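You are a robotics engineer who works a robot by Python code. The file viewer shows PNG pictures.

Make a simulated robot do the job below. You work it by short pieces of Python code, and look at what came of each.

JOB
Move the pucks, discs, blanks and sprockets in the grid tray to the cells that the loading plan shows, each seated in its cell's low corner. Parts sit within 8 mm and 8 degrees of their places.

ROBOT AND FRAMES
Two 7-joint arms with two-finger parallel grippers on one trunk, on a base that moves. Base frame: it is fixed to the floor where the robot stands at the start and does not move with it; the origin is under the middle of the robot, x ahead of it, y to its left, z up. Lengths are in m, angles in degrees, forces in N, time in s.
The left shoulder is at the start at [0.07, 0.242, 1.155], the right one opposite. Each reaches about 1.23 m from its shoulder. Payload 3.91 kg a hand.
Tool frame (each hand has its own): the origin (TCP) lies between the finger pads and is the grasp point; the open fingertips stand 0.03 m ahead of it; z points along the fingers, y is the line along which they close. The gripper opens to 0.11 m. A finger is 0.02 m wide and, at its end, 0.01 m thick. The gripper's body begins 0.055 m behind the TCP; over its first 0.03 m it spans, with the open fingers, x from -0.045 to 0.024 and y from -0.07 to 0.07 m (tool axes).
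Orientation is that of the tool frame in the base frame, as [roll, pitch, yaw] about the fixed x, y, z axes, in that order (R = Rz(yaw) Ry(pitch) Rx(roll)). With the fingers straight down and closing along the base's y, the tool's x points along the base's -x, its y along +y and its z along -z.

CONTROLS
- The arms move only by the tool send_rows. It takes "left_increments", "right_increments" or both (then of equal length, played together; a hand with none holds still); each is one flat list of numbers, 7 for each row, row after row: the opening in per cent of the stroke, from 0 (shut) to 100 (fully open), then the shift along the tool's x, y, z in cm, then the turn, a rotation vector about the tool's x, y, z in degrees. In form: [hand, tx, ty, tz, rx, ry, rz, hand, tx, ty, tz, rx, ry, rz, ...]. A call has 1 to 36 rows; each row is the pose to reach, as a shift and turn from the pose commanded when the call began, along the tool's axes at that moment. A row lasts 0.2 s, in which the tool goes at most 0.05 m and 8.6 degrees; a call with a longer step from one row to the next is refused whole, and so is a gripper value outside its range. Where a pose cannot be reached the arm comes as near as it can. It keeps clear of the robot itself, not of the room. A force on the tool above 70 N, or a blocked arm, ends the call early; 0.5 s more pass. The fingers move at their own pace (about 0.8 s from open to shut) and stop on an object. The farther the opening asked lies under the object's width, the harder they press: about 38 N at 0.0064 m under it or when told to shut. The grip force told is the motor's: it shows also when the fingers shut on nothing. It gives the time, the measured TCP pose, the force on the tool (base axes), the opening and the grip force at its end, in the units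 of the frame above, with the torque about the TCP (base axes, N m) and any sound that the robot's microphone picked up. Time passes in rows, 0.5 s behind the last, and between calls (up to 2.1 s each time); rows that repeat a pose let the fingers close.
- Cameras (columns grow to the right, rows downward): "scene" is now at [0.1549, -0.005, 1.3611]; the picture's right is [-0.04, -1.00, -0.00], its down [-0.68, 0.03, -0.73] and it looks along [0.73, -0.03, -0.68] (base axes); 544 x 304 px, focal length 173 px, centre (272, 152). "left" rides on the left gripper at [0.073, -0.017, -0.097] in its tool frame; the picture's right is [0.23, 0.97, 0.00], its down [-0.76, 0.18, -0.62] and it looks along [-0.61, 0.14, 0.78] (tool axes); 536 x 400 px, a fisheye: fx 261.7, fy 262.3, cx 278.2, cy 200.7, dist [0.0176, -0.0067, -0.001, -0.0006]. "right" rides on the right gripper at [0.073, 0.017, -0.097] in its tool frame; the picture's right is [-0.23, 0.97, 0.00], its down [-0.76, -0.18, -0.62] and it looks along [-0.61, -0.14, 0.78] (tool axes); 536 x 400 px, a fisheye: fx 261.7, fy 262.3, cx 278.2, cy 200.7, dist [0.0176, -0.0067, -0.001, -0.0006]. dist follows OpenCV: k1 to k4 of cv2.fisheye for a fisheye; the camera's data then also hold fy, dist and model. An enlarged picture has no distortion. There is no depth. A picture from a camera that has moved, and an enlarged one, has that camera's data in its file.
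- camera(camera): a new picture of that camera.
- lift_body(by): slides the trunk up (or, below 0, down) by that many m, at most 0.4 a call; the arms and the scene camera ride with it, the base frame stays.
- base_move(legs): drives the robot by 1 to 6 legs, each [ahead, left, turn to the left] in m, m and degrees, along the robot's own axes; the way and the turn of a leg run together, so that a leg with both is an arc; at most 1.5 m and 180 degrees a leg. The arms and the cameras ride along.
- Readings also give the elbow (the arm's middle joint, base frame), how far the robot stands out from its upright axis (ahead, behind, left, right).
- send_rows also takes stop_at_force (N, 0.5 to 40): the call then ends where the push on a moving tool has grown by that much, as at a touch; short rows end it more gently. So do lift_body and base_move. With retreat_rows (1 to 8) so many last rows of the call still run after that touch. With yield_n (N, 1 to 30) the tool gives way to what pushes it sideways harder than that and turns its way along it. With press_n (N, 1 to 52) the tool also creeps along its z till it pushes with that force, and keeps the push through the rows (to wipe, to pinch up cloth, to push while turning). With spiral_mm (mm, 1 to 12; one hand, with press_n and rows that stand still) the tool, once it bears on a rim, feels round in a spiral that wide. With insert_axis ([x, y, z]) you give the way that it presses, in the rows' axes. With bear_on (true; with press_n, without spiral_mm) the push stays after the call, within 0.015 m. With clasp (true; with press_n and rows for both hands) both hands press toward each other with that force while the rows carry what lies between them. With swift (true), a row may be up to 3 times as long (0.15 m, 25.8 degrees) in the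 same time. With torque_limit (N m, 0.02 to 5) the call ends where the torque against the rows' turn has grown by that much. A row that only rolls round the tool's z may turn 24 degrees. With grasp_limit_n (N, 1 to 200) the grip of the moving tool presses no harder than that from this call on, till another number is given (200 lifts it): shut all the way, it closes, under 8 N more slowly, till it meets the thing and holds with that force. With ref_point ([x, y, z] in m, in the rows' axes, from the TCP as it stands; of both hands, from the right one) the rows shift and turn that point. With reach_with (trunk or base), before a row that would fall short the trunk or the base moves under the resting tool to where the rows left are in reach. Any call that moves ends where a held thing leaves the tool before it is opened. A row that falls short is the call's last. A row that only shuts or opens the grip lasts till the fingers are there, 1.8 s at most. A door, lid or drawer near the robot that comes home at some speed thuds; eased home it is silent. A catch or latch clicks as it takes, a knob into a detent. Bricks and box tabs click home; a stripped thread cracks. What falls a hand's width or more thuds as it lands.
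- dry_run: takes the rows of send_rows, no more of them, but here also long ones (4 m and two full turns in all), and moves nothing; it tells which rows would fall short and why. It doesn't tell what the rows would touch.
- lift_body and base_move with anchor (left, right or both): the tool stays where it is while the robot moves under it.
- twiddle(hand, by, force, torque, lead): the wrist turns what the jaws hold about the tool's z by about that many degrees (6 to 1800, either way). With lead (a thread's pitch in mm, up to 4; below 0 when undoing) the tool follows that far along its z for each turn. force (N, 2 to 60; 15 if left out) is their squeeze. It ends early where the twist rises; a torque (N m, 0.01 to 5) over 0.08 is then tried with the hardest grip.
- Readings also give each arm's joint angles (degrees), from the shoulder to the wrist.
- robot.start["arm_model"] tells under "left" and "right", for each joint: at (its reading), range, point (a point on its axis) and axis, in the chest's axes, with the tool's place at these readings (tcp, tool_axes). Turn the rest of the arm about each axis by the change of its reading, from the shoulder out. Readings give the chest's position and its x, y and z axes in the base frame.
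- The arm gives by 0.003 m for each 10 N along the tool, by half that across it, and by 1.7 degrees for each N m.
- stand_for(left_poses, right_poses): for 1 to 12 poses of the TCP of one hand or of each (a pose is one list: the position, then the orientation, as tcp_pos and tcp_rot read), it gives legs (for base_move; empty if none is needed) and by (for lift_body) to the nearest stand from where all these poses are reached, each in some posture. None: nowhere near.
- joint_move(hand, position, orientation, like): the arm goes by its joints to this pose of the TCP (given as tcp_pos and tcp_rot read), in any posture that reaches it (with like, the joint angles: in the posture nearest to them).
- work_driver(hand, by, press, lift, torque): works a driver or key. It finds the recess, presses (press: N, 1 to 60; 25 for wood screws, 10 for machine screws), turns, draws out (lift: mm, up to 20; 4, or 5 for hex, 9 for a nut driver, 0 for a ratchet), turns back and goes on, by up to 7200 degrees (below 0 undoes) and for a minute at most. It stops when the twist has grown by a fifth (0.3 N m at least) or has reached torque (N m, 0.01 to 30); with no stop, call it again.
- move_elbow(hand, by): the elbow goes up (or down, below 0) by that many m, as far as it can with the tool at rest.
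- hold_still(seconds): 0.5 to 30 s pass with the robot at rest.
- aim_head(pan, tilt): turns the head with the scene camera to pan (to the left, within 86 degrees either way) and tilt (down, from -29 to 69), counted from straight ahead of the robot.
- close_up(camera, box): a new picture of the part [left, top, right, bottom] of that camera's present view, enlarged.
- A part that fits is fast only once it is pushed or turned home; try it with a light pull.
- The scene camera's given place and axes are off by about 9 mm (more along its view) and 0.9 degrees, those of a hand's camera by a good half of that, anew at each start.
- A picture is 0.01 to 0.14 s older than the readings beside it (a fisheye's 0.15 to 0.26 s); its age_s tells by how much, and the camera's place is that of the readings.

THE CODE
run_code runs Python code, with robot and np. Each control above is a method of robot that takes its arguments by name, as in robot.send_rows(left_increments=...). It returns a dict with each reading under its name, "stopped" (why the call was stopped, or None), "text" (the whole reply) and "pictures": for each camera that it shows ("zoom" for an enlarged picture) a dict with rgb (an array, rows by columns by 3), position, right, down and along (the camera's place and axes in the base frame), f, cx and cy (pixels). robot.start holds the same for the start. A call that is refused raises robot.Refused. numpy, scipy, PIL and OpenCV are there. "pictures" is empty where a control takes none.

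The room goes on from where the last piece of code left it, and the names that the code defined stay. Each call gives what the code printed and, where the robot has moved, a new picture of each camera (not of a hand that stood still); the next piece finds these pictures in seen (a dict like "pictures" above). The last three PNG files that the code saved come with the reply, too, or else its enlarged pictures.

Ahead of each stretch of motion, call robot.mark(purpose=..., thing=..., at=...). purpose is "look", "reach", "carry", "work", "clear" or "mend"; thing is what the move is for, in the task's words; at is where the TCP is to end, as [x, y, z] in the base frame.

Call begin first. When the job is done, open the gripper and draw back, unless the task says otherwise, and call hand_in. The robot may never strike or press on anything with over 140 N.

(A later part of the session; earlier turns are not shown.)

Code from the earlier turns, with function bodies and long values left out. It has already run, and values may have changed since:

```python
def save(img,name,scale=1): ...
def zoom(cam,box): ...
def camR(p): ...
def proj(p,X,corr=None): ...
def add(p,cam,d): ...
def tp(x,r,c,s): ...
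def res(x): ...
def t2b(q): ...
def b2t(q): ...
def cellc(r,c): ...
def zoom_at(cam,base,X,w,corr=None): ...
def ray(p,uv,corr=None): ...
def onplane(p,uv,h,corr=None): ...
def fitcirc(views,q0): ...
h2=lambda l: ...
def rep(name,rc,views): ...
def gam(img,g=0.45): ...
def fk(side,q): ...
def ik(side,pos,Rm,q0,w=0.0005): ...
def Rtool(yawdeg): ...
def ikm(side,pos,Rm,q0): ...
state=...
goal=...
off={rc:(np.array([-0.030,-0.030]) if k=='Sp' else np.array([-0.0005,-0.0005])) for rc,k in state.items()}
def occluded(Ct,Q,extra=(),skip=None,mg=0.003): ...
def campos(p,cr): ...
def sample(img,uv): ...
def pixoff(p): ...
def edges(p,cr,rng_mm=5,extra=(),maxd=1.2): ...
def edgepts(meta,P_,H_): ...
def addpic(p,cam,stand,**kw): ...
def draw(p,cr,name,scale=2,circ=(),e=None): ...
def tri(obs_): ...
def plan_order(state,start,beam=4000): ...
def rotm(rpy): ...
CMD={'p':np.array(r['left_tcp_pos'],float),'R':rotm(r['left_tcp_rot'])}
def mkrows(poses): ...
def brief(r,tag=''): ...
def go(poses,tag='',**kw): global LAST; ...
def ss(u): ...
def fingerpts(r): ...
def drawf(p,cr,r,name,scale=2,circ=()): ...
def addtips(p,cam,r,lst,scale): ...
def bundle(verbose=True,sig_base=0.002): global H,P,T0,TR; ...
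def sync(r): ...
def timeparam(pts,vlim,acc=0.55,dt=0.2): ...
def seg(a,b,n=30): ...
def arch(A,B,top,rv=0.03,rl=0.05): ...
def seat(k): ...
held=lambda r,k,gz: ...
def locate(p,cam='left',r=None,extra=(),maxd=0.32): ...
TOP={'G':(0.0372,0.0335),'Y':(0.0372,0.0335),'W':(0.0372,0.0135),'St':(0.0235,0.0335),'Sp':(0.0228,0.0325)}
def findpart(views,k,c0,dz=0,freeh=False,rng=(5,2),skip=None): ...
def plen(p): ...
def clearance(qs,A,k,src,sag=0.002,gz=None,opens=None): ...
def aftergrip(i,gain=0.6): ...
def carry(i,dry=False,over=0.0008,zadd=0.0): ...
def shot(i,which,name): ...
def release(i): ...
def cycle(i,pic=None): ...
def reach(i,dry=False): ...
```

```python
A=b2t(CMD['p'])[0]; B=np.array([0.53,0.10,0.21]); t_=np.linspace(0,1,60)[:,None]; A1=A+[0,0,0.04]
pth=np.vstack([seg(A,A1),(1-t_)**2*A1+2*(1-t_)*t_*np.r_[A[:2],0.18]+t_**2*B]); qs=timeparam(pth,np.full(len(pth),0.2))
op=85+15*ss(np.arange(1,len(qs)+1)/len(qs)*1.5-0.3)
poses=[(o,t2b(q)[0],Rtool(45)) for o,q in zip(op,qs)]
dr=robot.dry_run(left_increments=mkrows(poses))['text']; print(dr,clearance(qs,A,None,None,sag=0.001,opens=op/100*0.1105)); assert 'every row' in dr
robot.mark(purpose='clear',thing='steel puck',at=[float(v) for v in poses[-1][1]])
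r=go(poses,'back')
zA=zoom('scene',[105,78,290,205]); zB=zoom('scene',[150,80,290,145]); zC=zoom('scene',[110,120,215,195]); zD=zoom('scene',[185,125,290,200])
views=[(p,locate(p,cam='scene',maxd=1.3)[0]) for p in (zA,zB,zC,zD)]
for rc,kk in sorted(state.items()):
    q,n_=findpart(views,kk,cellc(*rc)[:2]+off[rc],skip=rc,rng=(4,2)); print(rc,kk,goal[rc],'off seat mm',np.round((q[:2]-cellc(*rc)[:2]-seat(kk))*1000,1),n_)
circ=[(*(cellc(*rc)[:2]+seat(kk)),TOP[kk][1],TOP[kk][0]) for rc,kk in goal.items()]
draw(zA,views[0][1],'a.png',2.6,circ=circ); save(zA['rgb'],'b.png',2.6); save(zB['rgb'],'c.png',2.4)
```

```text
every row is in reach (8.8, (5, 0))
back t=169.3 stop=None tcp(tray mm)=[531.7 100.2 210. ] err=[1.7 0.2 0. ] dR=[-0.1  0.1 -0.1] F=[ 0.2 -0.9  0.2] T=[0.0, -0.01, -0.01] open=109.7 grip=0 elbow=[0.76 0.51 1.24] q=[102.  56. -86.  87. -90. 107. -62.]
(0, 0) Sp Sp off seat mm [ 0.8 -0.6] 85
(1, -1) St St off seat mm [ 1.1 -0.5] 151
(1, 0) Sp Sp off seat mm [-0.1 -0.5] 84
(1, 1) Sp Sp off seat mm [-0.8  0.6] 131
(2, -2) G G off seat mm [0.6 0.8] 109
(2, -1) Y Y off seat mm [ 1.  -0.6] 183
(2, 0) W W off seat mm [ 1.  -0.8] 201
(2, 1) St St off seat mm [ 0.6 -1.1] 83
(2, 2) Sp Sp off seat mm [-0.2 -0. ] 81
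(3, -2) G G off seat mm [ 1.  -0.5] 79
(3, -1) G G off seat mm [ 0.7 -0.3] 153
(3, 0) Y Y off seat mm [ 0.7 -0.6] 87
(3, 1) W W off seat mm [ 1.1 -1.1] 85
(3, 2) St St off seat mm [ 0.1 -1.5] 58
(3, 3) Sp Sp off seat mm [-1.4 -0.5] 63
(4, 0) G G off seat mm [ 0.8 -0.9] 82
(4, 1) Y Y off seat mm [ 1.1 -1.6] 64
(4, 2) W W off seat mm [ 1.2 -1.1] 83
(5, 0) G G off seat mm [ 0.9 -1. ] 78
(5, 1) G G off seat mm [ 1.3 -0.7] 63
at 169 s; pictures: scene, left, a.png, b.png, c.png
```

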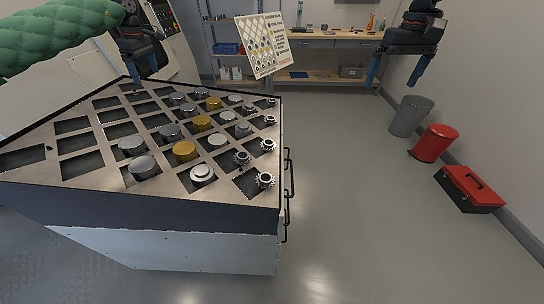

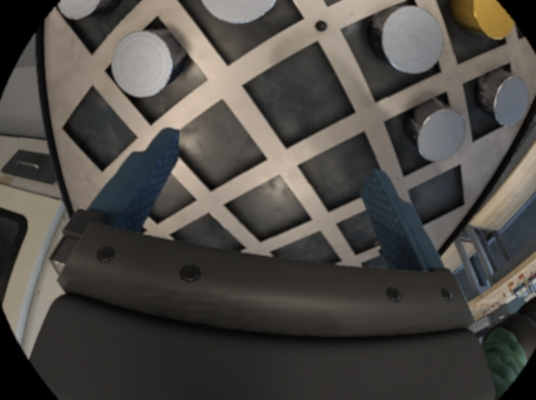

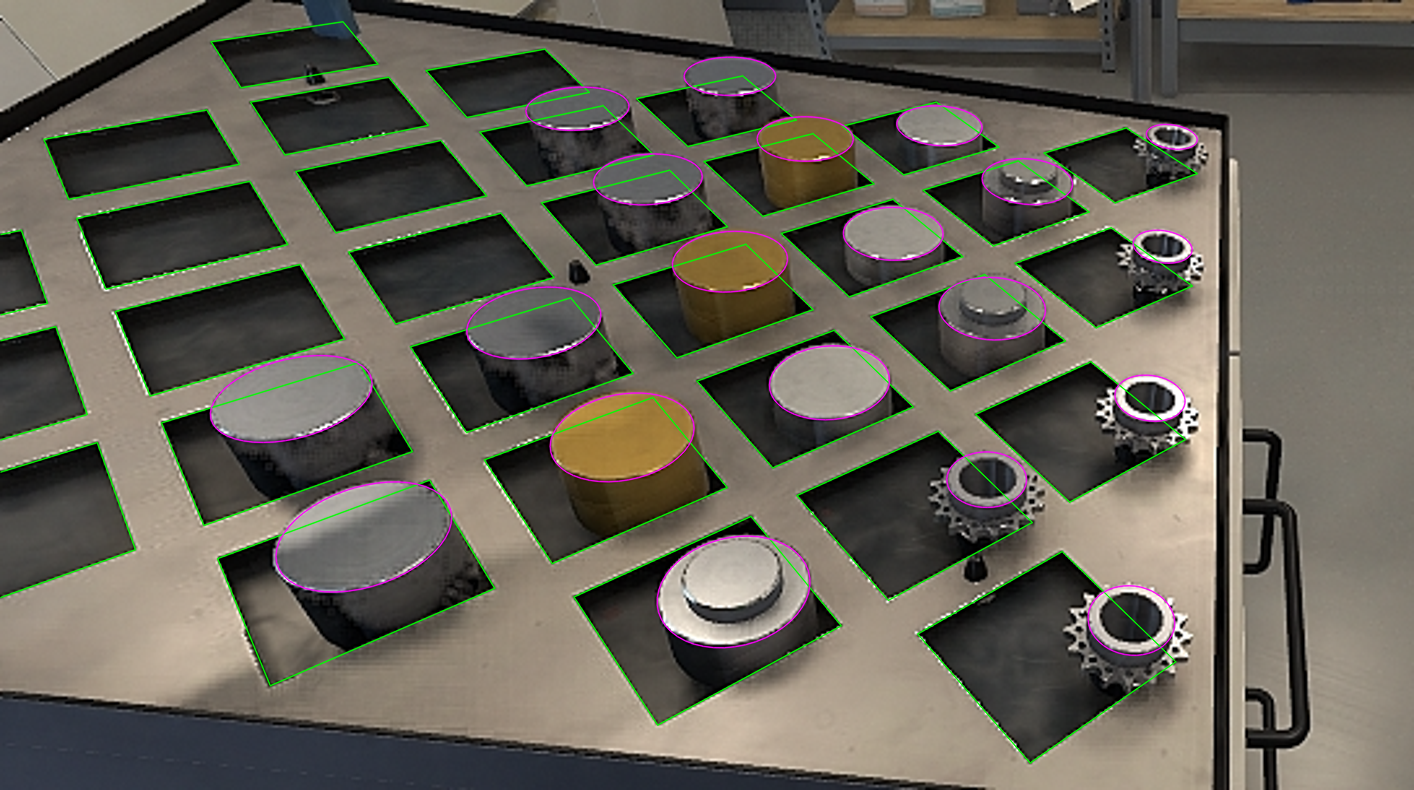

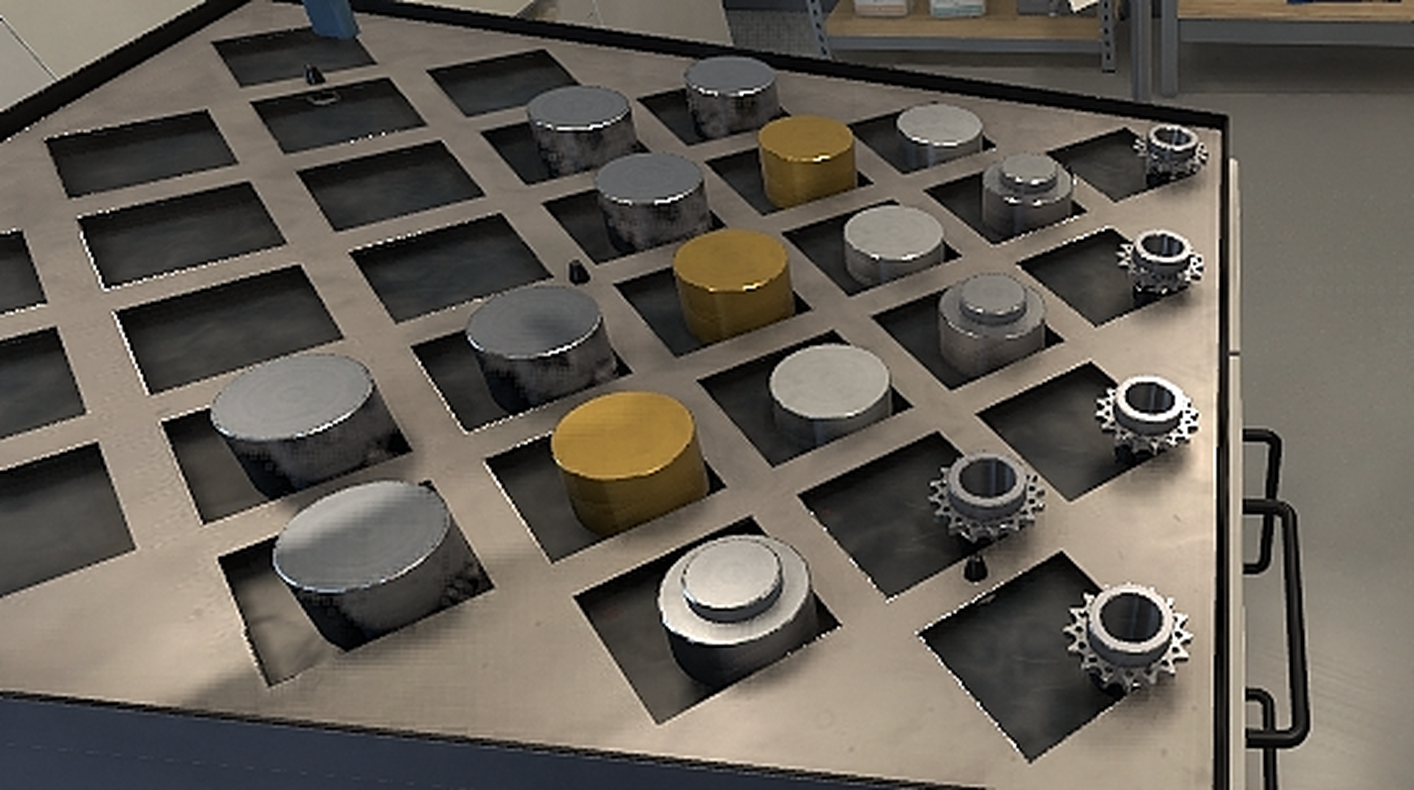

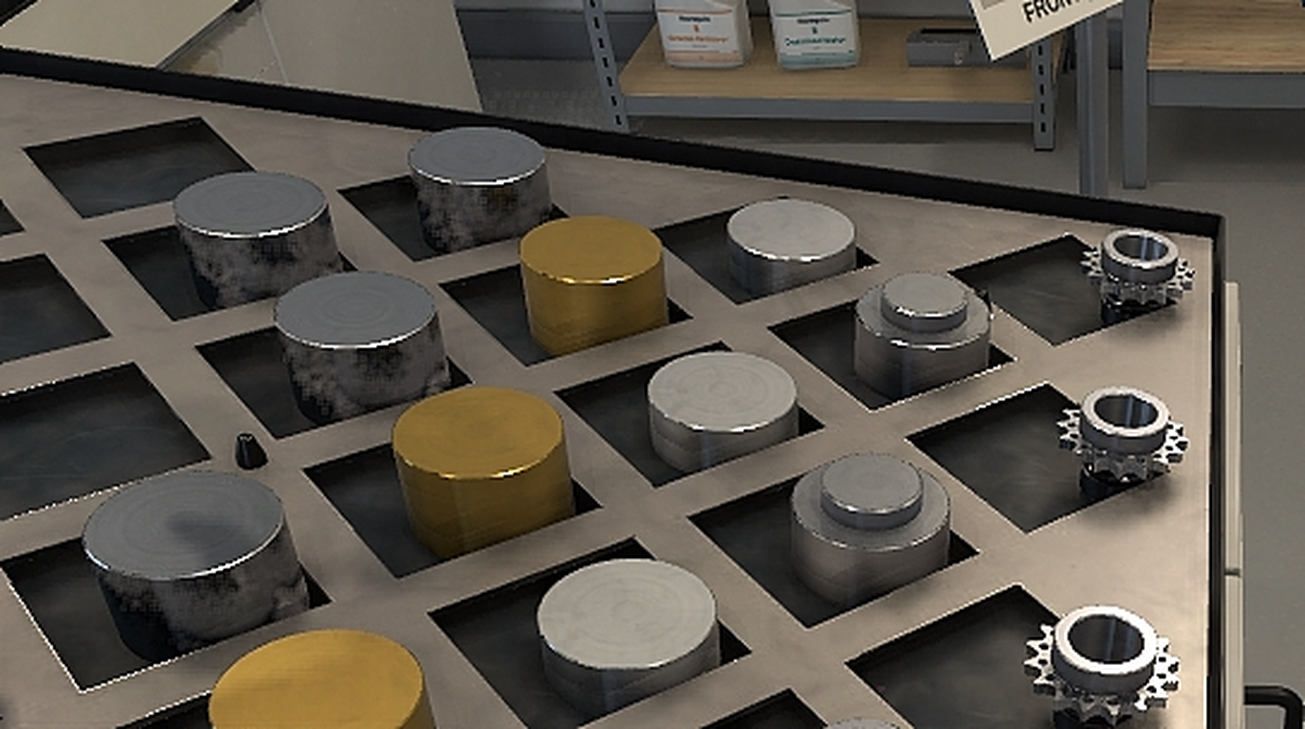

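Request:
hand_in()

```text
Handed in.
```

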